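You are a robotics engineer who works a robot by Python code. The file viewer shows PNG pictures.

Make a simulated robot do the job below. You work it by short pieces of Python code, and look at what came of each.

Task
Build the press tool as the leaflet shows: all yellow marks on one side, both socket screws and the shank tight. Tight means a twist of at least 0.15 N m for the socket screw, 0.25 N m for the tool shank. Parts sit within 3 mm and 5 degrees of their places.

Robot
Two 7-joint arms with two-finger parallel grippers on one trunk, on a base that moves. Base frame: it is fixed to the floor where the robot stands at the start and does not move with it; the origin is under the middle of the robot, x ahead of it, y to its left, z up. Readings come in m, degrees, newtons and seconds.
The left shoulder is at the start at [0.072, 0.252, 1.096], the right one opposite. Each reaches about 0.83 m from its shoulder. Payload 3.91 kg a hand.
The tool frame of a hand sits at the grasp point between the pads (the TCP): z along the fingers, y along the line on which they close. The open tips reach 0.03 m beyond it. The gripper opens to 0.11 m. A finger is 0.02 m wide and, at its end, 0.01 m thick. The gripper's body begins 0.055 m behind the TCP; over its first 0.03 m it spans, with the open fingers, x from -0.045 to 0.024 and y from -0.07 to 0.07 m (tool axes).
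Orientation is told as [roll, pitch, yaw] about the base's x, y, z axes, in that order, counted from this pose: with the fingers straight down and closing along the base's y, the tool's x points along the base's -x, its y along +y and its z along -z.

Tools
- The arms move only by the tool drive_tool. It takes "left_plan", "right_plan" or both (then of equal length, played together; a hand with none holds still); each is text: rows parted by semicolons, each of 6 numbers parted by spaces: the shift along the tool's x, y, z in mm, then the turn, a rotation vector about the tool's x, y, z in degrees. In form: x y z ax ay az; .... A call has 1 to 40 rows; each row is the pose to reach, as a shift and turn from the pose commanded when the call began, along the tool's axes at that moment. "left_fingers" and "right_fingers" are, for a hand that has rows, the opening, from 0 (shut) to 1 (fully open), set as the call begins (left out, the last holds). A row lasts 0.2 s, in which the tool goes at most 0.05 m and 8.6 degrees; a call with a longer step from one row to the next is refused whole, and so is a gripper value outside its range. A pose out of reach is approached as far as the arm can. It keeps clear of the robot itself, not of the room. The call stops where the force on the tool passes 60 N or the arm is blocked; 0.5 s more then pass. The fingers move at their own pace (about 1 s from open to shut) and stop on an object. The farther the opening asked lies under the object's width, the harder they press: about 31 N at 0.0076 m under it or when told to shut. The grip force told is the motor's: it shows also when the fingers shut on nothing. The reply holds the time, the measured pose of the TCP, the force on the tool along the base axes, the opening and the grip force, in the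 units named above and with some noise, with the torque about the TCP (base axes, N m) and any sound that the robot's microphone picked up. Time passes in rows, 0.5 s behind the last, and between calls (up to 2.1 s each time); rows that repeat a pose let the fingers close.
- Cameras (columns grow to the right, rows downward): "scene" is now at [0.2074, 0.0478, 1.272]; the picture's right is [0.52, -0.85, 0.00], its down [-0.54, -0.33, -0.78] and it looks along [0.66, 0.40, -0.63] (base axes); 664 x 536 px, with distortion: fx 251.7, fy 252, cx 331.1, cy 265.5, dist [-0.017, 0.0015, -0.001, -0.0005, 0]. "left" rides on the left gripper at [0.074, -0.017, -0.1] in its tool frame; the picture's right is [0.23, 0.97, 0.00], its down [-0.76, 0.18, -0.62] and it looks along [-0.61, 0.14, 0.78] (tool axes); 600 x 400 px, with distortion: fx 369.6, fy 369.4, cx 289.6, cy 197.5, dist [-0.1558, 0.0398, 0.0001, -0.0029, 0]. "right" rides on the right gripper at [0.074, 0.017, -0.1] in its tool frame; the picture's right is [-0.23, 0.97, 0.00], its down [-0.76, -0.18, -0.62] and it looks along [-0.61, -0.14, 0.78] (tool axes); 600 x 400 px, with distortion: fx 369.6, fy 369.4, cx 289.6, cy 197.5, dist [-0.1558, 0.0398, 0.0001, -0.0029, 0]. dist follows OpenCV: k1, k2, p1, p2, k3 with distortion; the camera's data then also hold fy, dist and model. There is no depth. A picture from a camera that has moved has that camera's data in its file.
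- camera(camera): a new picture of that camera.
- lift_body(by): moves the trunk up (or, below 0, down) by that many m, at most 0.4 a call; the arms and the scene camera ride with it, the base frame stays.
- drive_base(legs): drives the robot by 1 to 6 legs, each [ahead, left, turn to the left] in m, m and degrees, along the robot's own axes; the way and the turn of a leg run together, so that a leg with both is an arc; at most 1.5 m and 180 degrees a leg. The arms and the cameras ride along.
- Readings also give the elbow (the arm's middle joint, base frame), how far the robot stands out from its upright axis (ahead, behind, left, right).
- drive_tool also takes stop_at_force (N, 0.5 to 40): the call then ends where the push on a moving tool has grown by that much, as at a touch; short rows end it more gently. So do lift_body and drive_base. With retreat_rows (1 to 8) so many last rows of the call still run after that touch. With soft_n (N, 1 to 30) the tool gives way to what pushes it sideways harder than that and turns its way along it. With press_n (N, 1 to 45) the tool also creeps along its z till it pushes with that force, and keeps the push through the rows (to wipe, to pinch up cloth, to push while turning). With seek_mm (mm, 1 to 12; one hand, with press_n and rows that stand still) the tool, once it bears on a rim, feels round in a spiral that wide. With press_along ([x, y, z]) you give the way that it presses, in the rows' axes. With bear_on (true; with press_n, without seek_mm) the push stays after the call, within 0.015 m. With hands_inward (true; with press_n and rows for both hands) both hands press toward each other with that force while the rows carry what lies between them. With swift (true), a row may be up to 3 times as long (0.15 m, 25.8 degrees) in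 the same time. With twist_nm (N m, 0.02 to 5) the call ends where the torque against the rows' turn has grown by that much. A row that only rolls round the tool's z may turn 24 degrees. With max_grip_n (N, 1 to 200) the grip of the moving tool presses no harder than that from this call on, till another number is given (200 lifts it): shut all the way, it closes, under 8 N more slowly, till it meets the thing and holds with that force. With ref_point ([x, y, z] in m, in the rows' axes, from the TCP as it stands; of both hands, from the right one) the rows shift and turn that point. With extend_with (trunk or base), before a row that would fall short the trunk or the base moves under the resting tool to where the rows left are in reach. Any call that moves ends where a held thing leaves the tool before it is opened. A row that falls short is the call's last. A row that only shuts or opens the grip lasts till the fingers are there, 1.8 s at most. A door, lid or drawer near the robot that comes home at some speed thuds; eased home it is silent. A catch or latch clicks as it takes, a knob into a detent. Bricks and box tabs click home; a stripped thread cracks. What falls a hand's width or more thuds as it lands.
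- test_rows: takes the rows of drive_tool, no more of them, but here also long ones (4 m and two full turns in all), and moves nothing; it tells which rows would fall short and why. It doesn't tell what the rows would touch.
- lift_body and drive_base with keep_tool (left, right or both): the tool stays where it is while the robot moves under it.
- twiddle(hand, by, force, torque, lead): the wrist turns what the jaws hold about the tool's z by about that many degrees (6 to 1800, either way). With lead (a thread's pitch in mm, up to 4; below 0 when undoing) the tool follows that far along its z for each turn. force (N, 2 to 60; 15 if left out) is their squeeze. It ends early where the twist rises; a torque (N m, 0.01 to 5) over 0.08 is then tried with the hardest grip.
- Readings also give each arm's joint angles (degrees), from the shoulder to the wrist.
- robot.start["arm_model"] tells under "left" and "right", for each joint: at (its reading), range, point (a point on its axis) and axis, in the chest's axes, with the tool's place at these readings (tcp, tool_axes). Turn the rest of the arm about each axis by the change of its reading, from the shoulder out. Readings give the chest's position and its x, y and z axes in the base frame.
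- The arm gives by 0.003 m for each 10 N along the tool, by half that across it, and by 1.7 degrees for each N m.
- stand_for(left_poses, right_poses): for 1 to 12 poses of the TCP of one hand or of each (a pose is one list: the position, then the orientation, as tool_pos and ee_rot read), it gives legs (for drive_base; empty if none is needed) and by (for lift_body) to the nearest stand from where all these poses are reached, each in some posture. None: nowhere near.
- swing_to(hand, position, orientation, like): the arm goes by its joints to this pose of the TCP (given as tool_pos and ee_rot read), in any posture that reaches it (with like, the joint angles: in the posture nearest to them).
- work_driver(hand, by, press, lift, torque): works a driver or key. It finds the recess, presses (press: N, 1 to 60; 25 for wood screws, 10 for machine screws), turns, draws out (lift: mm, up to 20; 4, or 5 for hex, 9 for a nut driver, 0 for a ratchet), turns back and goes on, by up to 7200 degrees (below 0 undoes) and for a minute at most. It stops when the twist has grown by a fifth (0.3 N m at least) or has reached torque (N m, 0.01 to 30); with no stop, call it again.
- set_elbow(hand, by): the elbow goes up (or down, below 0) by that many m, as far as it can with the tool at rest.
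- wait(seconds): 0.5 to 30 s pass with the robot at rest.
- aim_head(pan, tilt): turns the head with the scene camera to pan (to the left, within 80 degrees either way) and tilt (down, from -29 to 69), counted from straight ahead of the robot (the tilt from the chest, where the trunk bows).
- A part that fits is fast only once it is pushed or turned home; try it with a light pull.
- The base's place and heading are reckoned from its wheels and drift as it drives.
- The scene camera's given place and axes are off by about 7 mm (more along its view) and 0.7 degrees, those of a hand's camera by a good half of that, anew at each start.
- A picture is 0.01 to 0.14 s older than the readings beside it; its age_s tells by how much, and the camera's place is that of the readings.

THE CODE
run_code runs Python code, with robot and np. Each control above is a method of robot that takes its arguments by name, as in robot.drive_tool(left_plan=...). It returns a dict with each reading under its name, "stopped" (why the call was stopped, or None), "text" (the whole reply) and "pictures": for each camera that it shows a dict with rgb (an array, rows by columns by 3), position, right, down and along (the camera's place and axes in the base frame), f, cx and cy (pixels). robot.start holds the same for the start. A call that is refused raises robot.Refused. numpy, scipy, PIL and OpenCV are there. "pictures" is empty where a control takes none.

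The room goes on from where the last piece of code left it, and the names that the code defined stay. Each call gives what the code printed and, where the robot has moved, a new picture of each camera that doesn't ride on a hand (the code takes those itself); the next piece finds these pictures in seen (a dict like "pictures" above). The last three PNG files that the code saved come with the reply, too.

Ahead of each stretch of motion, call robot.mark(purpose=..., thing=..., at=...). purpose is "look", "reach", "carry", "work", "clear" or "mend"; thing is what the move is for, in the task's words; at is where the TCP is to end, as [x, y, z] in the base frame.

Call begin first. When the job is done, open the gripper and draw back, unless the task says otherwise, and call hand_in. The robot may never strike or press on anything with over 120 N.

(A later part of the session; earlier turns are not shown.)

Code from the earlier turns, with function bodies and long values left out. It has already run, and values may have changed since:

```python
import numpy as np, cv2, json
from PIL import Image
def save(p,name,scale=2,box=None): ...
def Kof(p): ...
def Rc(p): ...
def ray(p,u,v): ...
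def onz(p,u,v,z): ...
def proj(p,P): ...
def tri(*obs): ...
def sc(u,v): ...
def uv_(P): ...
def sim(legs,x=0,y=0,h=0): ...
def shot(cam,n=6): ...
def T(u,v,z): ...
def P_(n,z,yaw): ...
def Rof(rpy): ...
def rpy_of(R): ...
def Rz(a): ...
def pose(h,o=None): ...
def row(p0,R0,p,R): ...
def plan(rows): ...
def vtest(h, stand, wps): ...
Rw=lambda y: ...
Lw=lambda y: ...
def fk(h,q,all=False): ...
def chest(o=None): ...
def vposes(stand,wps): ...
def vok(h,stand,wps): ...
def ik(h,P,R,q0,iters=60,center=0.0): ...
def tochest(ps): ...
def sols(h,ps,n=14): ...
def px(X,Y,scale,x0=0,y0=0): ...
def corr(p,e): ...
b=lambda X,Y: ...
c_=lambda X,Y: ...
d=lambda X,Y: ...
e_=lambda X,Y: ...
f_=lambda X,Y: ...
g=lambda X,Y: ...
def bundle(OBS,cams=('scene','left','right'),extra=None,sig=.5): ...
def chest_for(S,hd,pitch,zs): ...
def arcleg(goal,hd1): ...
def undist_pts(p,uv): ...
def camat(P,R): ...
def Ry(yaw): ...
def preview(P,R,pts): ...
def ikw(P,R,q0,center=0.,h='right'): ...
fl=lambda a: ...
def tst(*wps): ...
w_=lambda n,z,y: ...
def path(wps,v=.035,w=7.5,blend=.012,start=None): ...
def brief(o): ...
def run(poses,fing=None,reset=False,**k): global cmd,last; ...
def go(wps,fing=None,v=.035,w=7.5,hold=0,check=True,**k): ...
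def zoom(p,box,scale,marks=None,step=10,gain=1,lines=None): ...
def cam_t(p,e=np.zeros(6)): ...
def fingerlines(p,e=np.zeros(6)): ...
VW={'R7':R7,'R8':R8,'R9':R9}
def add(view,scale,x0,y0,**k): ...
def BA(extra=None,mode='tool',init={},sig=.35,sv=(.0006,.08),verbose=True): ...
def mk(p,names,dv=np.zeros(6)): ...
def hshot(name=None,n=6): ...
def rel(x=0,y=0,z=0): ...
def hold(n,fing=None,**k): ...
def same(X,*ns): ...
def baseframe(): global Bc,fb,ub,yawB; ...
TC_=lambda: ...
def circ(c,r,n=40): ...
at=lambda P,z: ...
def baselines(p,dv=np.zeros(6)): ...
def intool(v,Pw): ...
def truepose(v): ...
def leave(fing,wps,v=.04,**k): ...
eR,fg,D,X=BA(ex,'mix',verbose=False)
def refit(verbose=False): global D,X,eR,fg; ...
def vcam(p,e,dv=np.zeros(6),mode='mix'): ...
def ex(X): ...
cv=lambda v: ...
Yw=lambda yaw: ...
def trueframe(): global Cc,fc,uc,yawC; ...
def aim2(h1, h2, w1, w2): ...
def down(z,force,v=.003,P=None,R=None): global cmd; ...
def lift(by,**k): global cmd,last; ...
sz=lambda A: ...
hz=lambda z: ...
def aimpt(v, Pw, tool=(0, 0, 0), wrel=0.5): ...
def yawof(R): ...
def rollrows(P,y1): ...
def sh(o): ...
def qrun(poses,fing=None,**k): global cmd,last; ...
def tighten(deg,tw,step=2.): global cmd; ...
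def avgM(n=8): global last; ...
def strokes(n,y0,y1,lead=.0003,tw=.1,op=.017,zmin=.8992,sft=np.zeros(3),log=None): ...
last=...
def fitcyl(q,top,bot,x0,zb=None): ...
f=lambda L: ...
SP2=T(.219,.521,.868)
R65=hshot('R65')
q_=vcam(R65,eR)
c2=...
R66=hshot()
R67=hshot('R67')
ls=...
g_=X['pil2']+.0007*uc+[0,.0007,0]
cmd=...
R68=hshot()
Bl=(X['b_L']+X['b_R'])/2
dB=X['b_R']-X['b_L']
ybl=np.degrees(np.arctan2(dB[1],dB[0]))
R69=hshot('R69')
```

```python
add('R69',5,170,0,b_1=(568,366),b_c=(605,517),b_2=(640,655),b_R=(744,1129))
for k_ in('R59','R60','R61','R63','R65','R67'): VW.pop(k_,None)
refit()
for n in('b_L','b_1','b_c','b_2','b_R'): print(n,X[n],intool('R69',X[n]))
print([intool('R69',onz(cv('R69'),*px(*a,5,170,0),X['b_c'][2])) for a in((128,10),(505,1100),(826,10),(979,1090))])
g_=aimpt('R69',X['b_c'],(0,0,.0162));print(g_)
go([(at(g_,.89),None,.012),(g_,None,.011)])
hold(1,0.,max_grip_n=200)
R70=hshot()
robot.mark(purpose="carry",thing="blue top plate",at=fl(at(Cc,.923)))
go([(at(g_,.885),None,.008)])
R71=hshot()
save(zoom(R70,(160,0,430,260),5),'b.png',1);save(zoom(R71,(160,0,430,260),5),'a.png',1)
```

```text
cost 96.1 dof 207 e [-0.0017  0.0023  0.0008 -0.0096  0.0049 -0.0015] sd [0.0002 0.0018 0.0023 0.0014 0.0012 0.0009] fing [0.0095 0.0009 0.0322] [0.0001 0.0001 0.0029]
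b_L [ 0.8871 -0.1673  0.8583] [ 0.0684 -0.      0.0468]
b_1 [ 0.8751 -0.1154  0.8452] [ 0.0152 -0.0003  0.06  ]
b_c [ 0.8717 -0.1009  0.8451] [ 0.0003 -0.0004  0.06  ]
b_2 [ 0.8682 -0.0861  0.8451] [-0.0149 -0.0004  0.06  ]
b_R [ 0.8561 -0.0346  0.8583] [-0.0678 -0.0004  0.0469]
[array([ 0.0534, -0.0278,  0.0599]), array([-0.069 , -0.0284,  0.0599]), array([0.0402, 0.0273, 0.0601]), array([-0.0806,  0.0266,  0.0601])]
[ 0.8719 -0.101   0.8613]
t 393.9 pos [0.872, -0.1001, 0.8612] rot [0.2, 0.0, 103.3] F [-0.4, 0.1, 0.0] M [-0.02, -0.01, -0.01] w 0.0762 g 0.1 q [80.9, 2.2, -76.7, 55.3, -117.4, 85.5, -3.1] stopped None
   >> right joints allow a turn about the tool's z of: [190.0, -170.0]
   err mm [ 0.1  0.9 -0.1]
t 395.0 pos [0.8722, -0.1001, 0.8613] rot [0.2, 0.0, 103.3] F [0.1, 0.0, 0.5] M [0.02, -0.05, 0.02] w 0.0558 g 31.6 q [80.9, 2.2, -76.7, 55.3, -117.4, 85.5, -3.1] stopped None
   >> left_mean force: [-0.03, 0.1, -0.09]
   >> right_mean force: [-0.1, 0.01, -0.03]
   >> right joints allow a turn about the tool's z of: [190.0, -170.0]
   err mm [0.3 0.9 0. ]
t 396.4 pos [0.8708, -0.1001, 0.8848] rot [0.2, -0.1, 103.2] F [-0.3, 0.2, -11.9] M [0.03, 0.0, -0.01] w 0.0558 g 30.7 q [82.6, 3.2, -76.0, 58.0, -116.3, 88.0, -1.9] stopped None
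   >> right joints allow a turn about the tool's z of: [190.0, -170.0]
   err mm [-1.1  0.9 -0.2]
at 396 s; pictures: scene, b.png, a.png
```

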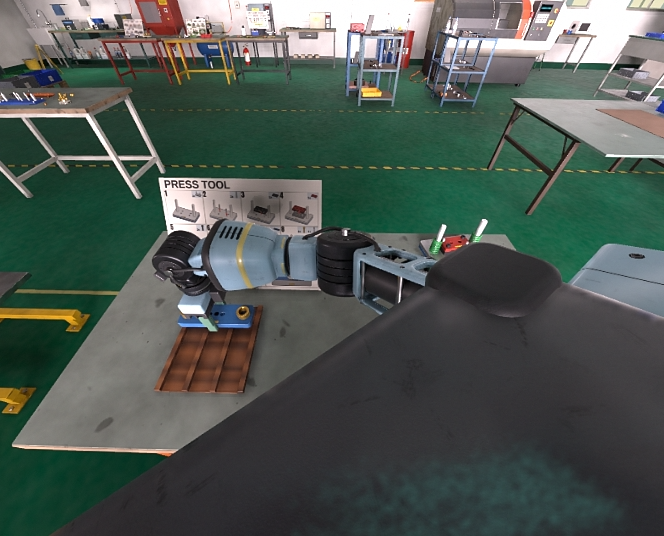

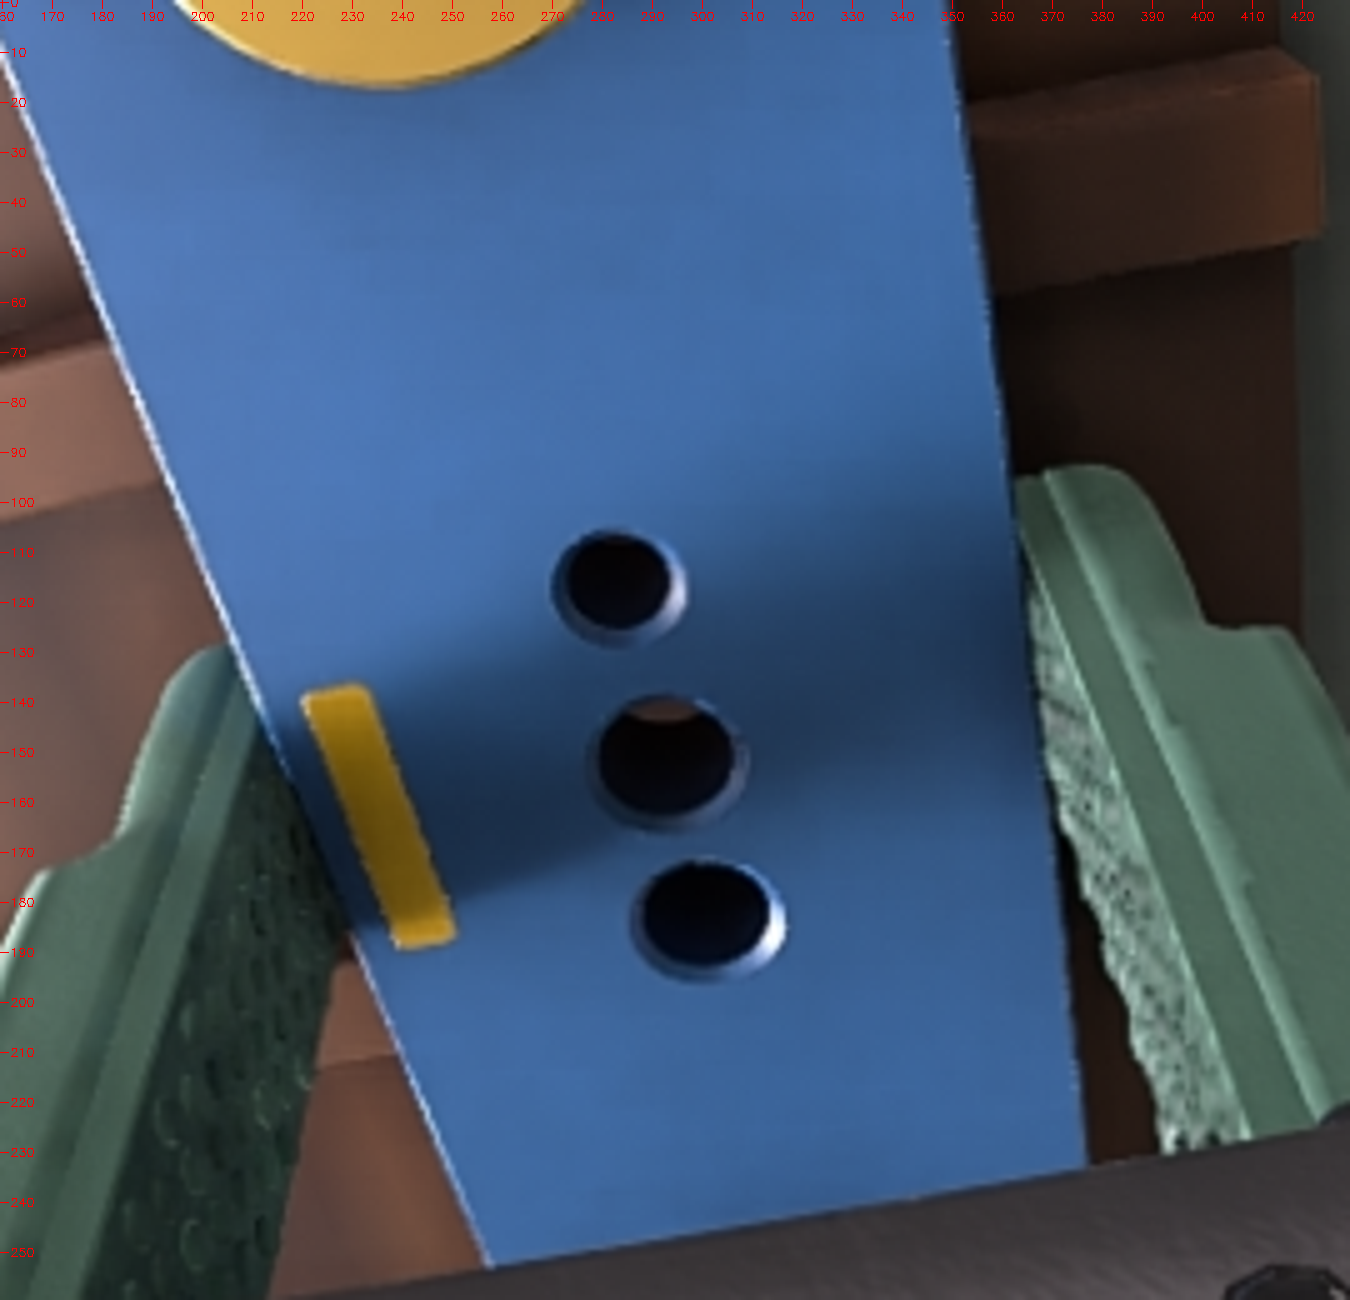

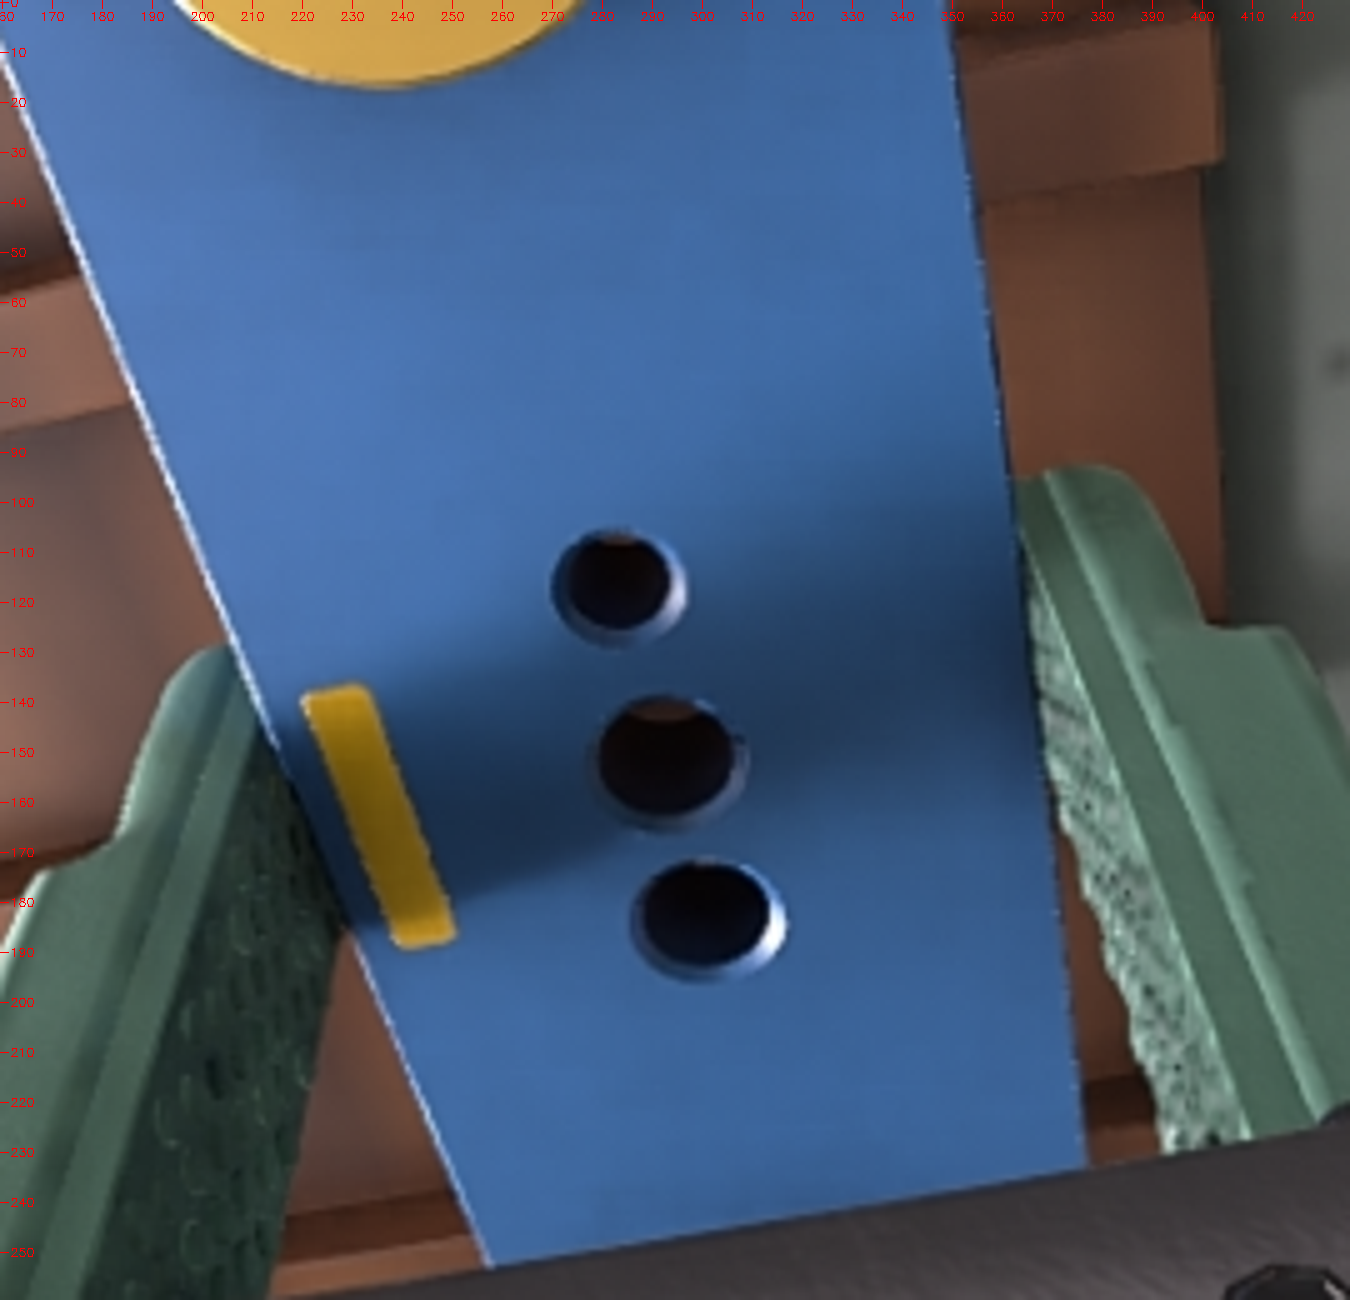

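```python
zb=.0162
HB={n:onz(TC_(),*px(*a,5,160,0),zb) for n,a in dict(b1=(619,589),bc=(667,764),b2=(708,921),f1=(3,50),f2=(490,1262),k1=(941,5),k2=(1088,1160)).items()}
print({n:(v*1000).round(2) for n,v in HB.items()})
ang=np.mean([np.arctan2(*(HB[a]-HB[b])[[1,0]]) for a,b in(('f1','f2'),('k1','k2'))]);print(np.degrees(ang))
cen=(HB['b1']+HB['bc']+HB['b2'])/3;dx=np.array([np.cos(ang),np.sin(ang),0])*.0678
Pb,yb=aim2(cen+dx,cen-dx,X['pil1'],X['pil2']);print(Pb,yb,Cc,yawC)
from scipy.interpolate import PchipInterpolator
def glide(pts,yaw1,n,tail=[],**k):
    Pp=np.array([cmd[0]]+pts);sl=np.r_[0,np.cumsum(np.linalg.norm(np.diff(Pp,axis=0),axis=1))];fI=PchipInterpolator(sl,Pp)
    wv=np.minimum(1,np.minimum(np.arange(n)+.7,n-np.arange(n)-.3)/5);ss=np.cumsum(wv)/wv.sum();y0=yawof(cmd[1])
    ps=[(fI(x*sl[-1]),Yw(y0+(yaw1-y0)*x)) for x in ss]+[(P,Yw(yaw1)) for P in tail]
    t=robot.test_rows(right_plan=plan([row(*cmd,P,R) for P,R in ps]))['text']
    if 'every row' not in t: raise RuntimeError(t)
    return run(ps,**k)
glide([T(.072,-.24,.93),T(.065,-.05,.975),T(-.02,.16,.997),at(Pb+.03*fc-.03*uc,1.0),at(Pb,.994)],yb,32,tail=[at(Pb,z) for z in(.989,.985,.983)])
R72=hshot('R72');save(R72,'r.png');save(zoom(R72,(160,0,430,260),5),'a.png',1)
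```

```text
{'b1': array([15.04,  0.06, 16.2 ]), 'bc': array([ 0.23,  0.15, 16.2 ]), 'b2': array([-14.77,   0.1 ,  16.2 ]), 'f1': array([ 59.16, -27.28,  16.2 ]), 'f2': array([-48.97, -27.76,  16.2 ]), 'k1': array([48.46, 27.69, 16.2 ]), 'k2': array([-48.66,  27.79,  16.2 ])}
0.09561444733271884
spans 0.1356 0.13538143176679582
[0.4479 0.4982 0.9581] 114.82042263592712 [0.4479 0.4982 0.8401] 114.63212745365671
t 404.3 pos [0.4475, 0.4975, 0.9843] rot [0.1, 0.0, 114.7] F [0.0, -0.1, -11.9] M [0.0, 0.02, 0.0] w 0.0559 g 30.8 q [70.5, 80.2, -54.6, 58.0, -95.2, 87.4, -89.6] stopped None
   >> right joints allow a turn about the tool's z of: [260.0, -80.0]
   err mm [-0.4 -0.7  1.3]
at 404 s; pictures: scene, r.png, a.png
```

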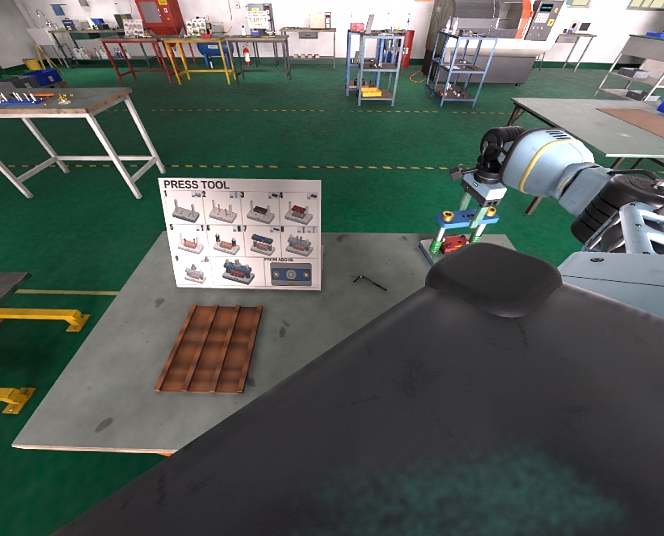

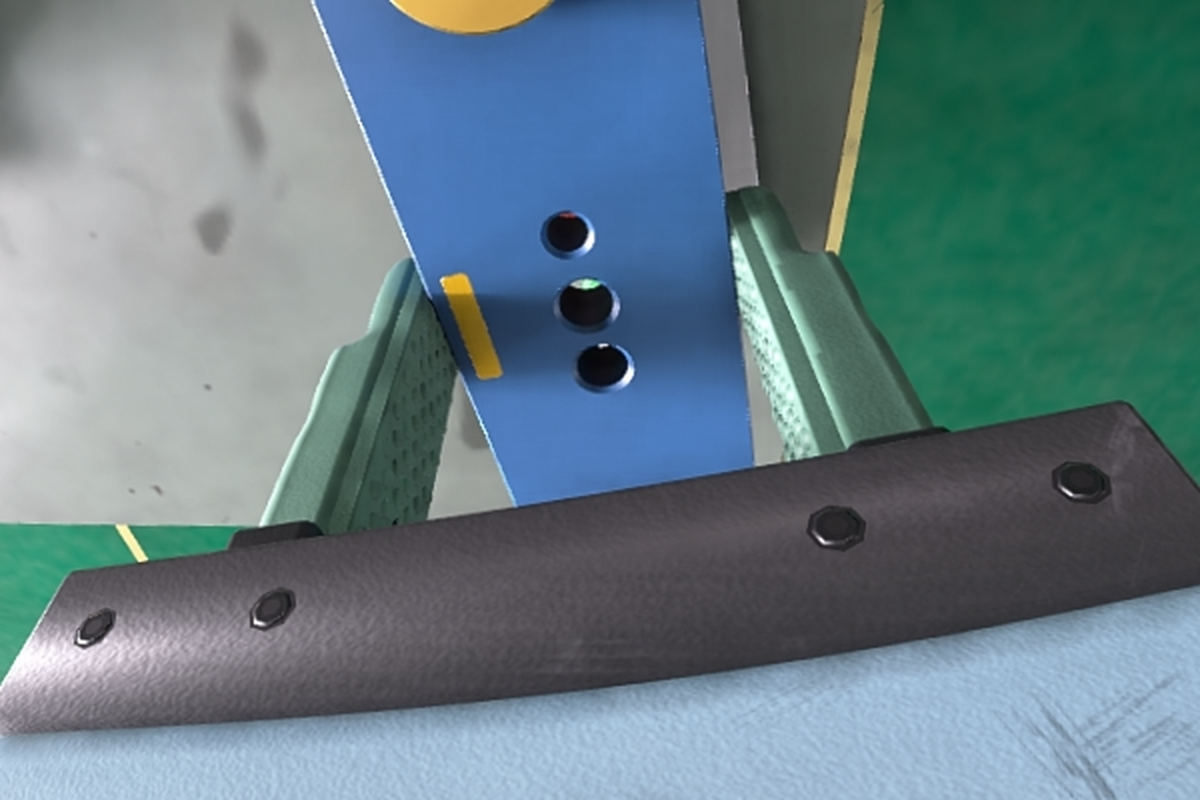

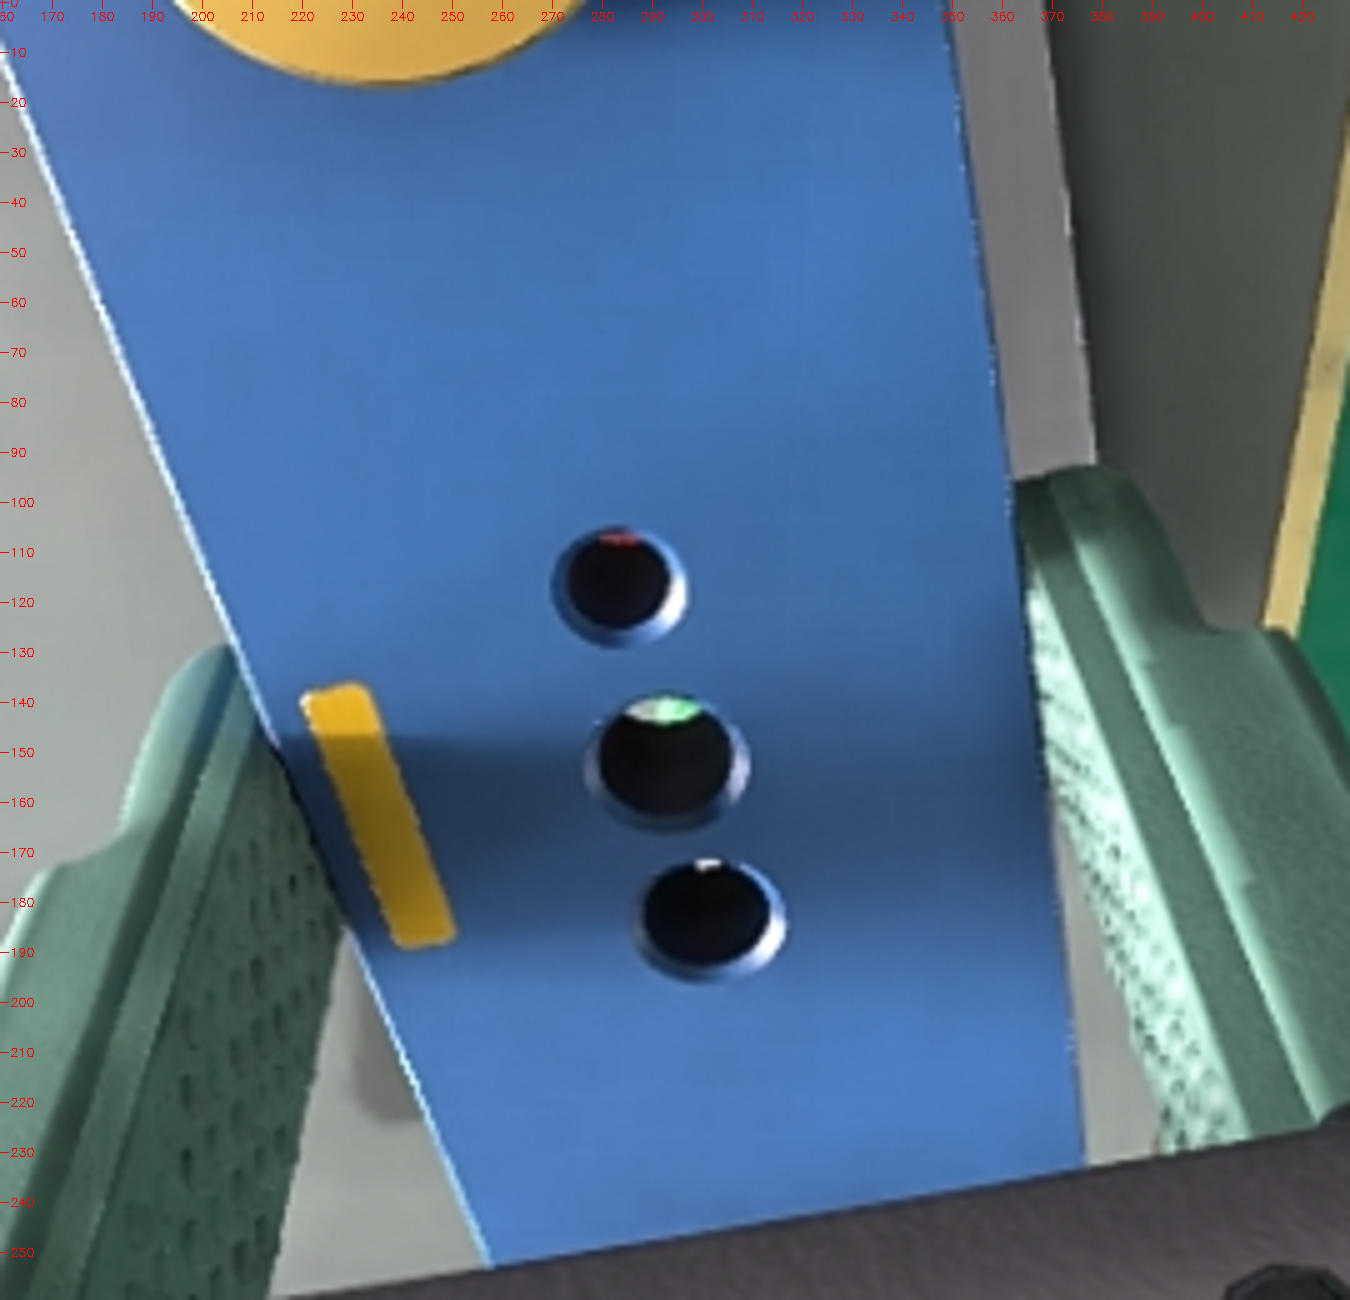

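```python
import inspect
p=hshot('R73');save(p,'a.png',2)
s=shot('scene');Image.fromarray(zoom(s,(400,150,540,290),6)).save('b.png')
```

```text
at 404 s; pictures: a.png, b.png
```

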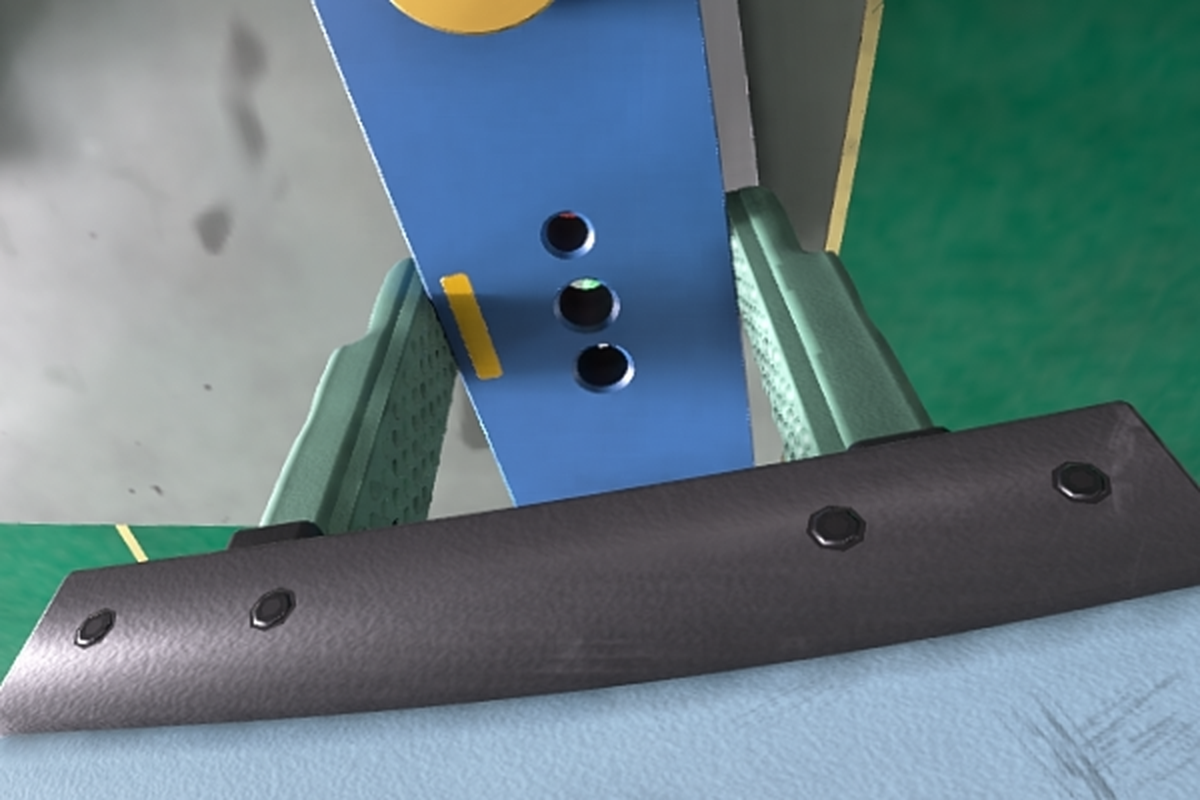

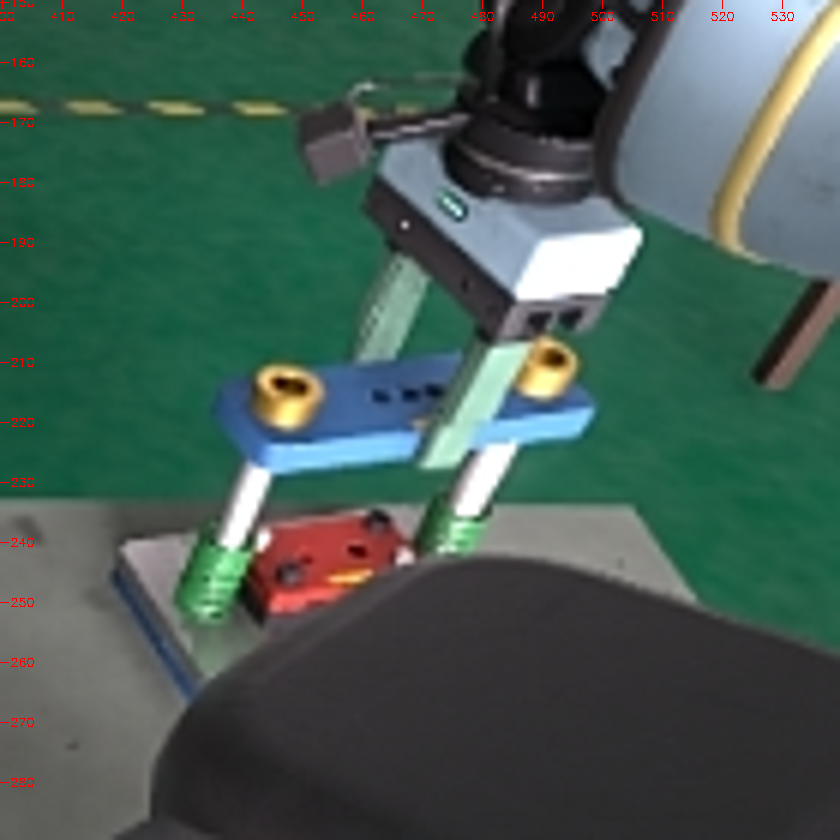

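```python
robot.mark(purpose="carry",thing="blue top plate",at=[0.4479,0.4982,0.921])
down(.916,11,.004,P=np.array([0.4480,0.4984,.983]))
print(last['text'][:50],last['stopped'])
p=hshot('R74');save(p,'a.png',2)
s=shot('scene');Image.fromarray(zoom(s,(400,150,540,290),6)).save('b.png')
```

```text
t 408.2 pos [0.4476, 0.5, 0.9226] rot [0.1, -0.1, 114.8] F [-1.1, -0.7, -4.7] M [0.05, 0.02, 0.04] w 0.0559 g 31.1 q [67.0, 77.3, -60.8, 53.6, -91.4, 78.2, -91.4] stopped None
   >> right joints allow a turn about the tool's z of: [260.0, -80.0]
   err mm [-0.4  1.6  6.6]
clock: 408.2
left_tool_pos: [1.3257, -0.212, 1.188 None
at 408 s; pictures: scene, a.png, b.png
```

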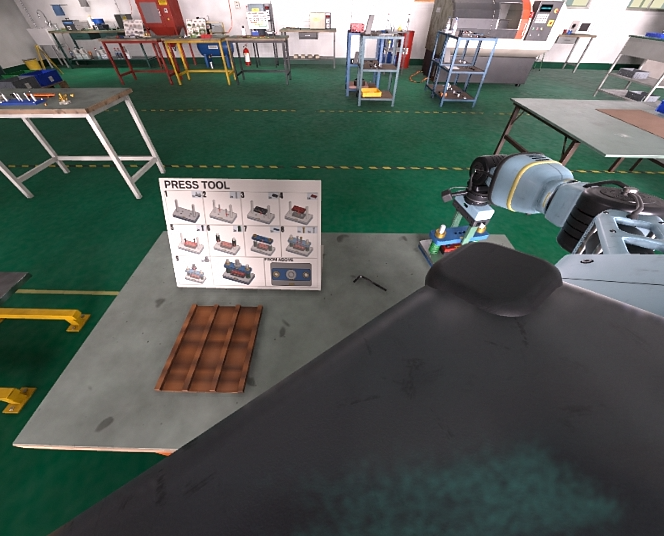

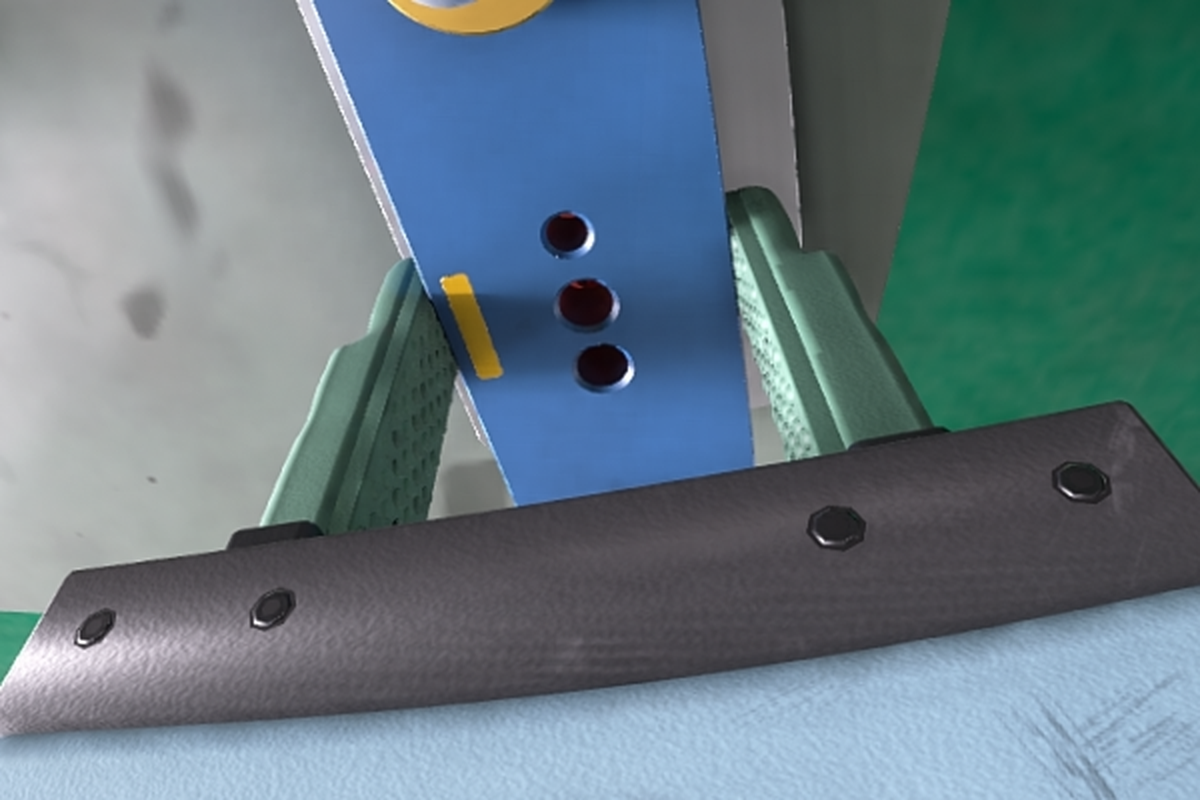

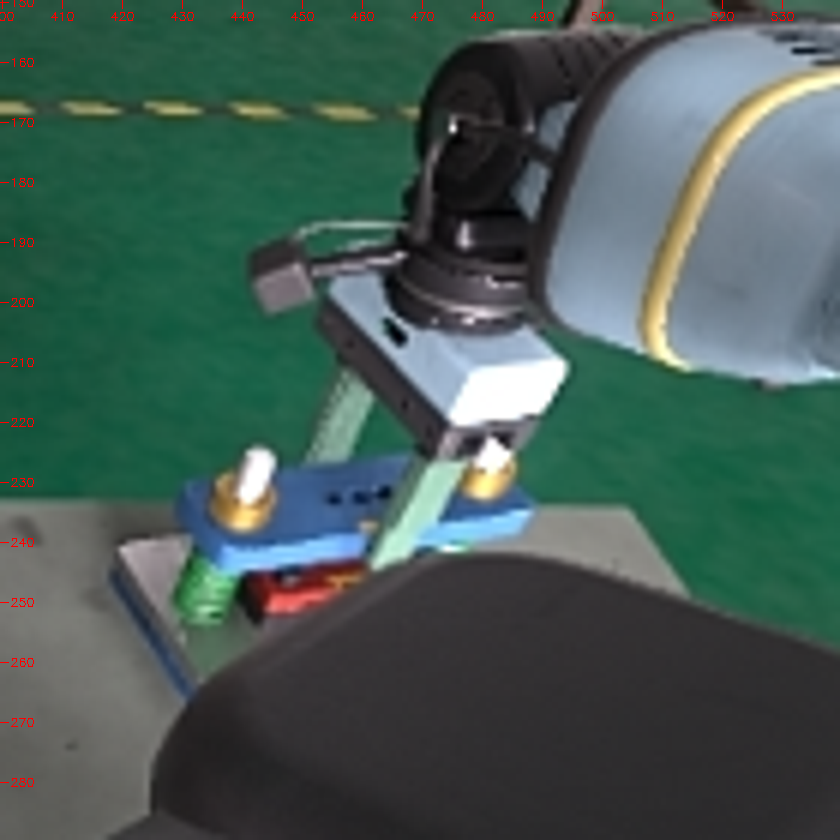

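```python
o=VW['R74']['o'];print({k:o[k] for k in o if k.startswith('right')})
im=zoom(VW['R74'],(260,90,340,210),9);Image.fromarray(im).save('a.png')
print(cmd)
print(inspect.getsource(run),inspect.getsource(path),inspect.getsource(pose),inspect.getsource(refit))
print({k:np.round(v,4) for k,v in X.items()})
```

```text
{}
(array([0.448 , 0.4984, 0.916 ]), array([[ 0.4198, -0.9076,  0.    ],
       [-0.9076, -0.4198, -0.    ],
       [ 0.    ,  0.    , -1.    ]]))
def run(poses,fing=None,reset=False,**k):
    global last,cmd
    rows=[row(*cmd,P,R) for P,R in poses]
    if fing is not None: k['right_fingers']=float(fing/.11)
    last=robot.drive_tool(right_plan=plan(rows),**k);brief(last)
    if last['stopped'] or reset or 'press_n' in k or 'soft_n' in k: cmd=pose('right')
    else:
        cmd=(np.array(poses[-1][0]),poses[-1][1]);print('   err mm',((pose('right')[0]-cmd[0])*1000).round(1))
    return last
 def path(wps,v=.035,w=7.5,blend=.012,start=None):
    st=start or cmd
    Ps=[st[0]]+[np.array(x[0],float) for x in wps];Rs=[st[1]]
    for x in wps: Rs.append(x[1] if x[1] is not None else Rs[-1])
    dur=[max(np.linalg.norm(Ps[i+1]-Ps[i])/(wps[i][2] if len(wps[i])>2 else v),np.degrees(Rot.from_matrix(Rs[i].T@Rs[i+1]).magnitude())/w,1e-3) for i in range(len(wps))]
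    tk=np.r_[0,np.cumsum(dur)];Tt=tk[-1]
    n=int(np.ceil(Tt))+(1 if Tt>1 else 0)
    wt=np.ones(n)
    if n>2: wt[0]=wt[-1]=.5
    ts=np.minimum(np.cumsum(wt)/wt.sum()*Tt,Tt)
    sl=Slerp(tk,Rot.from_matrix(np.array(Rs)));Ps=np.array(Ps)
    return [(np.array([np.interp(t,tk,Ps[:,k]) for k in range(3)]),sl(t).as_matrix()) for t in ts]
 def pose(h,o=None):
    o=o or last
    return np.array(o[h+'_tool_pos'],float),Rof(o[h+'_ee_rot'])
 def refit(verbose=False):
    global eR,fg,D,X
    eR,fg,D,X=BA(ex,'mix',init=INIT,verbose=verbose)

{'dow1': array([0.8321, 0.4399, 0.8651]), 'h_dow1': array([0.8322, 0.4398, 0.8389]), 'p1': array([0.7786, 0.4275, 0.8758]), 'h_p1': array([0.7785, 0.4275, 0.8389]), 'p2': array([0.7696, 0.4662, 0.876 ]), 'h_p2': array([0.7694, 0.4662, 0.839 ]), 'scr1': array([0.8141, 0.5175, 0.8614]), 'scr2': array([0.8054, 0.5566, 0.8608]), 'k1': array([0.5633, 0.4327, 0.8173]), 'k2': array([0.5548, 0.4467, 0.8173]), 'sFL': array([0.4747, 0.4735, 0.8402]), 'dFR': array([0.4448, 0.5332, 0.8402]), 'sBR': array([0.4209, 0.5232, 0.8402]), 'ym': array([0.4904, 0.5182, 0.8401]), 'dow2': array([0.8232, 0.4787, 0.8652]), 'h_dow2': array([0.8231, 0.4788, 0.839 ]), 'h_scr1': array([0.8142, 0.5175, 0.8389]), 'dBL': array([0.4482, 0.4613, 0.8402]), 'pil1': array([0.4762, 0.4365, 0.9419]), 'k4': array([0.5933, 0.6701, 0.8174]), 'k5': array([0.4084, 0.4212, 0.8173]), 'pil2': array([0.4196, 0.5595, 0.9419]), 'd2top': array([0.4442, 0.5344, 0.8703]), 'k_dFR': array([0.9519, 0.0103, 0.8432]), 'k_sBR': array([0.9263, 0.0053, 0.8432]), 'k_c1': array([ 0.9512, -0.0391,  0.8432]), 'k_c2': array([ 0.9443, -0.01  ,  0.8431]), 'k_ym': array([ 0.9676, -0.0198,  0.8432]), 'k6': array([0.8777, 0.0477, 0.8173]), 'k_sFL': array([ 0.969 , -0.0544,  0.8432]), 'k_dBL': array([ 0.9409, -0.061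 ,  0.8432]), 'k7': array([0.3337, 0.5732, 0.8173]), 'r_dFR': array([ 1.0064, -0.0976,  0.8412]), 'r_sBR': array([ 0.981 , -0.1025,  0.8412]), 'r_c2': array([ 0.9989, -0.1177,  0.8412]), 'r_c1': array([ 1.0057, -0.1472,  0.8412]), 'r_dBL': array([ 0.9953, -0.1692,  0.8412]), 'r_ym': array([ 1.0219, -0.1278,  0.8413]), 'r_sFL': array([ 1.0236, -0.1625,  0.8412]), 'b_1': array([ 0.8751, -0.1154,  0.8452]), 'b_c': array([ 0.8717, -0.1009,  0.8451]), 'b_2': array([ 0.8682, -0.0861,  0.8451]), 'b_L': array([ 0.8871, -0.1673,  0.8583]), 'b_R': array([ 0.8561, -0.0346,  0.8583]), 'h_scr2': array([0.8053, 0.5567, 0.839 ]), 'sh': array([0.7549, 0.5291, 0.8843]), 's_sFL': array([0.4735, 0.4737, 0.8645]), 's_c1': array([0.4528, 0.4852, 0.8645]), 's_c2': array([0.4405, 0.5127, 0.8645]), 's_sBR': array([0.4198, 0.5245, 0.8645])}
at 408 s; pictures: a.png
```

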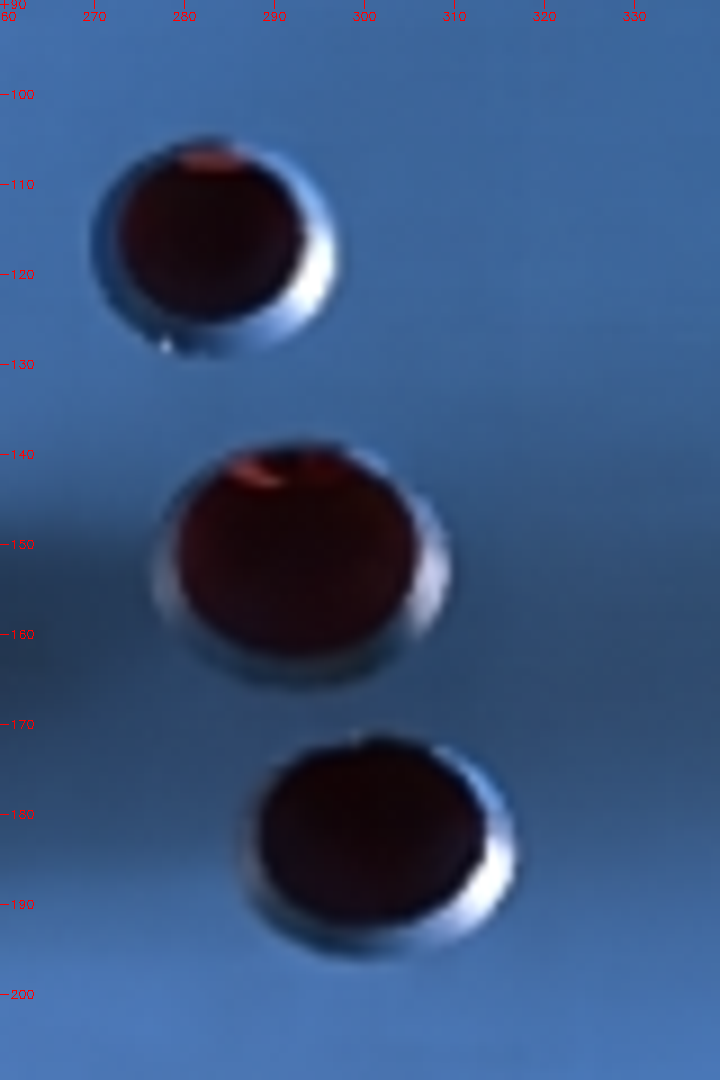

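```python
c=vcam(VW['R74'],eR)
zt=c['tool'][0][2]-.0162
print(c['tool'][0],zt)
for n,(X_,Y_,xl,xr,il,ir) in dict(t1=(214,247,89,339,118,305),tc=(301,564,152,451,178,420),t2=(377,846,237,517,258,487)).items():
    P=onz(c,*px(X_,Y_,9,260,90),zt)
    d=np.linalg.norm(onz(c,*px(xl,Y_,9,260,90),zt)-onz(c,*px(xr,Y_,9,260,90),zt))
    di=np.linalg.norm(onz(c,*px(il,Y_,9,260,90),zt)-onz(c,*px(ir,Y_,9,260,90),zt))
    print(n,P.round(4),((P-Cc)@uc*1000).round(1),((P-Cc)@fc*1000).round(1),d.round(4),di.round(4),(c['tool'][1].T@(P-c['tool'][0])*1000).round(1))
print(robot.camera(camera='right')['text'])
for yaw in [-90,-60,-120]:
  for z in [.90,.93,.97,1.0]:
    print(yaw,z,end=' ');tst((at(X['p1'],1.0),Ry(yaw)),(at(X['p1'],z),Ry(yaw)))
print([ (k,np.round(uv_(X[k]),4)) for k in ['p1','p2','sh','dow1','scr1']],uv_(Cc))
```

```text
[0.4473 0.4995 0.9226] 0.9064095464350268
t1 [0.4536 0.4856 0.9064] -13.8 -0.1 0.0097 0.0072 [15.2  0.1 16.2]
tc [0.4472 0.4991 0.9064] 1.1 -0.2 0.0124 0.01 [ 0.3  0.2 16.2]
t2 [0.4409 0.5127 0.9064] 16.1 -0.3 0.0123 0.0101 [-14.7   0.2  16.2]
taken
-90 0.9 every row is in reach
-90 0.93 every row is in reach
-90 0.97 every row is in reach
-90 1.0 every row is in reach
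-60 0.9 every row is in reach
-60 0.93 every row is in reach
-60 0.97 every row is in reach
-60 1.0 every row is in reach
-120 0.9 every row is in reach
-120 0.93 every row is in reach
-120 0.97 every row is in reach
-120 1.0 every row is in reach
[('p1', array([0.106, 0.234])), ('p2', array([0.106, 0.274])), ('sh', array([0.107, 0.338])), ('dow1', array([0.161, 0.233])), ('scr1', array([0.162, 0.313]))] [-0.198  0.382]
at 408 s; pictures: scene
```

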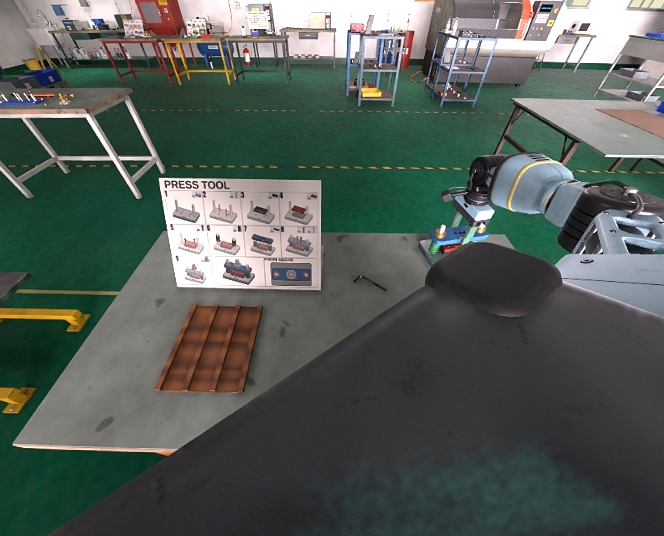

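```python
TH={}
for n,(X_,Y_) in dict(t1=(214,247),tc=(301,564),t2=(377,846)).items():
    TH[n]=onz(c,*px(X_,Y_,9,260,90),zt)
Rw=cmd[1].copy()
robot.mark(purpose="clear",thing="blue top plate",at=[0.448,0.499,0.975])
leave(.072,[(np.array([0.448,0.499,.975]),None,.03)])
p=hshot('R75');save(p,'a.png',2)
robot.mark(purpose="reach",thing="silver punch",at=list(at(X['p1'],.901)))
go([(np.array([0.50,0.495,.99]),None,.035),(at(X['p1'],.96)+np.array([-.03,.006,0]),None,.045),(at(X['p1'],.93),None,.025)],fing=.03)
p=hshot('R76');save(p,'b.png',2)
```

```text
t 411.1 pos [0.4496, 0.4984, 0.9761] rot [0.0, 0.0, 114.8] F [0.1, -0.2, 0.5] M [0.04, 0.01, 0.02] w 0.0717 g 0.0 q [71.8, 80.0, -58.4, 57.3, -93.9, 85.6, -90.0] stopped None
   >> right joints allow a turn about the tool's z of: [260.0, -80.0]
   err mm [ 1.6 -0.6  1.1]
t 413.7 pos [0.7792, 0.4272, 0.931] rot [0.0, 0.0, 114.8] F [-0.6, 0.3, -0.2] M [-0.02, 0.01, -0.04] w 0.0296 g 0.1 q [57.2, 106.5, -74.2, 140.1, -107.1, 60.8, -25.8] stopped None
   >> right joints allow a turn about the tool's z of: [200.0, -150.0]
   err mm [ 0.6 -0.3  1. ]
at 414 s; pictures: scene, a.png, b.png
```

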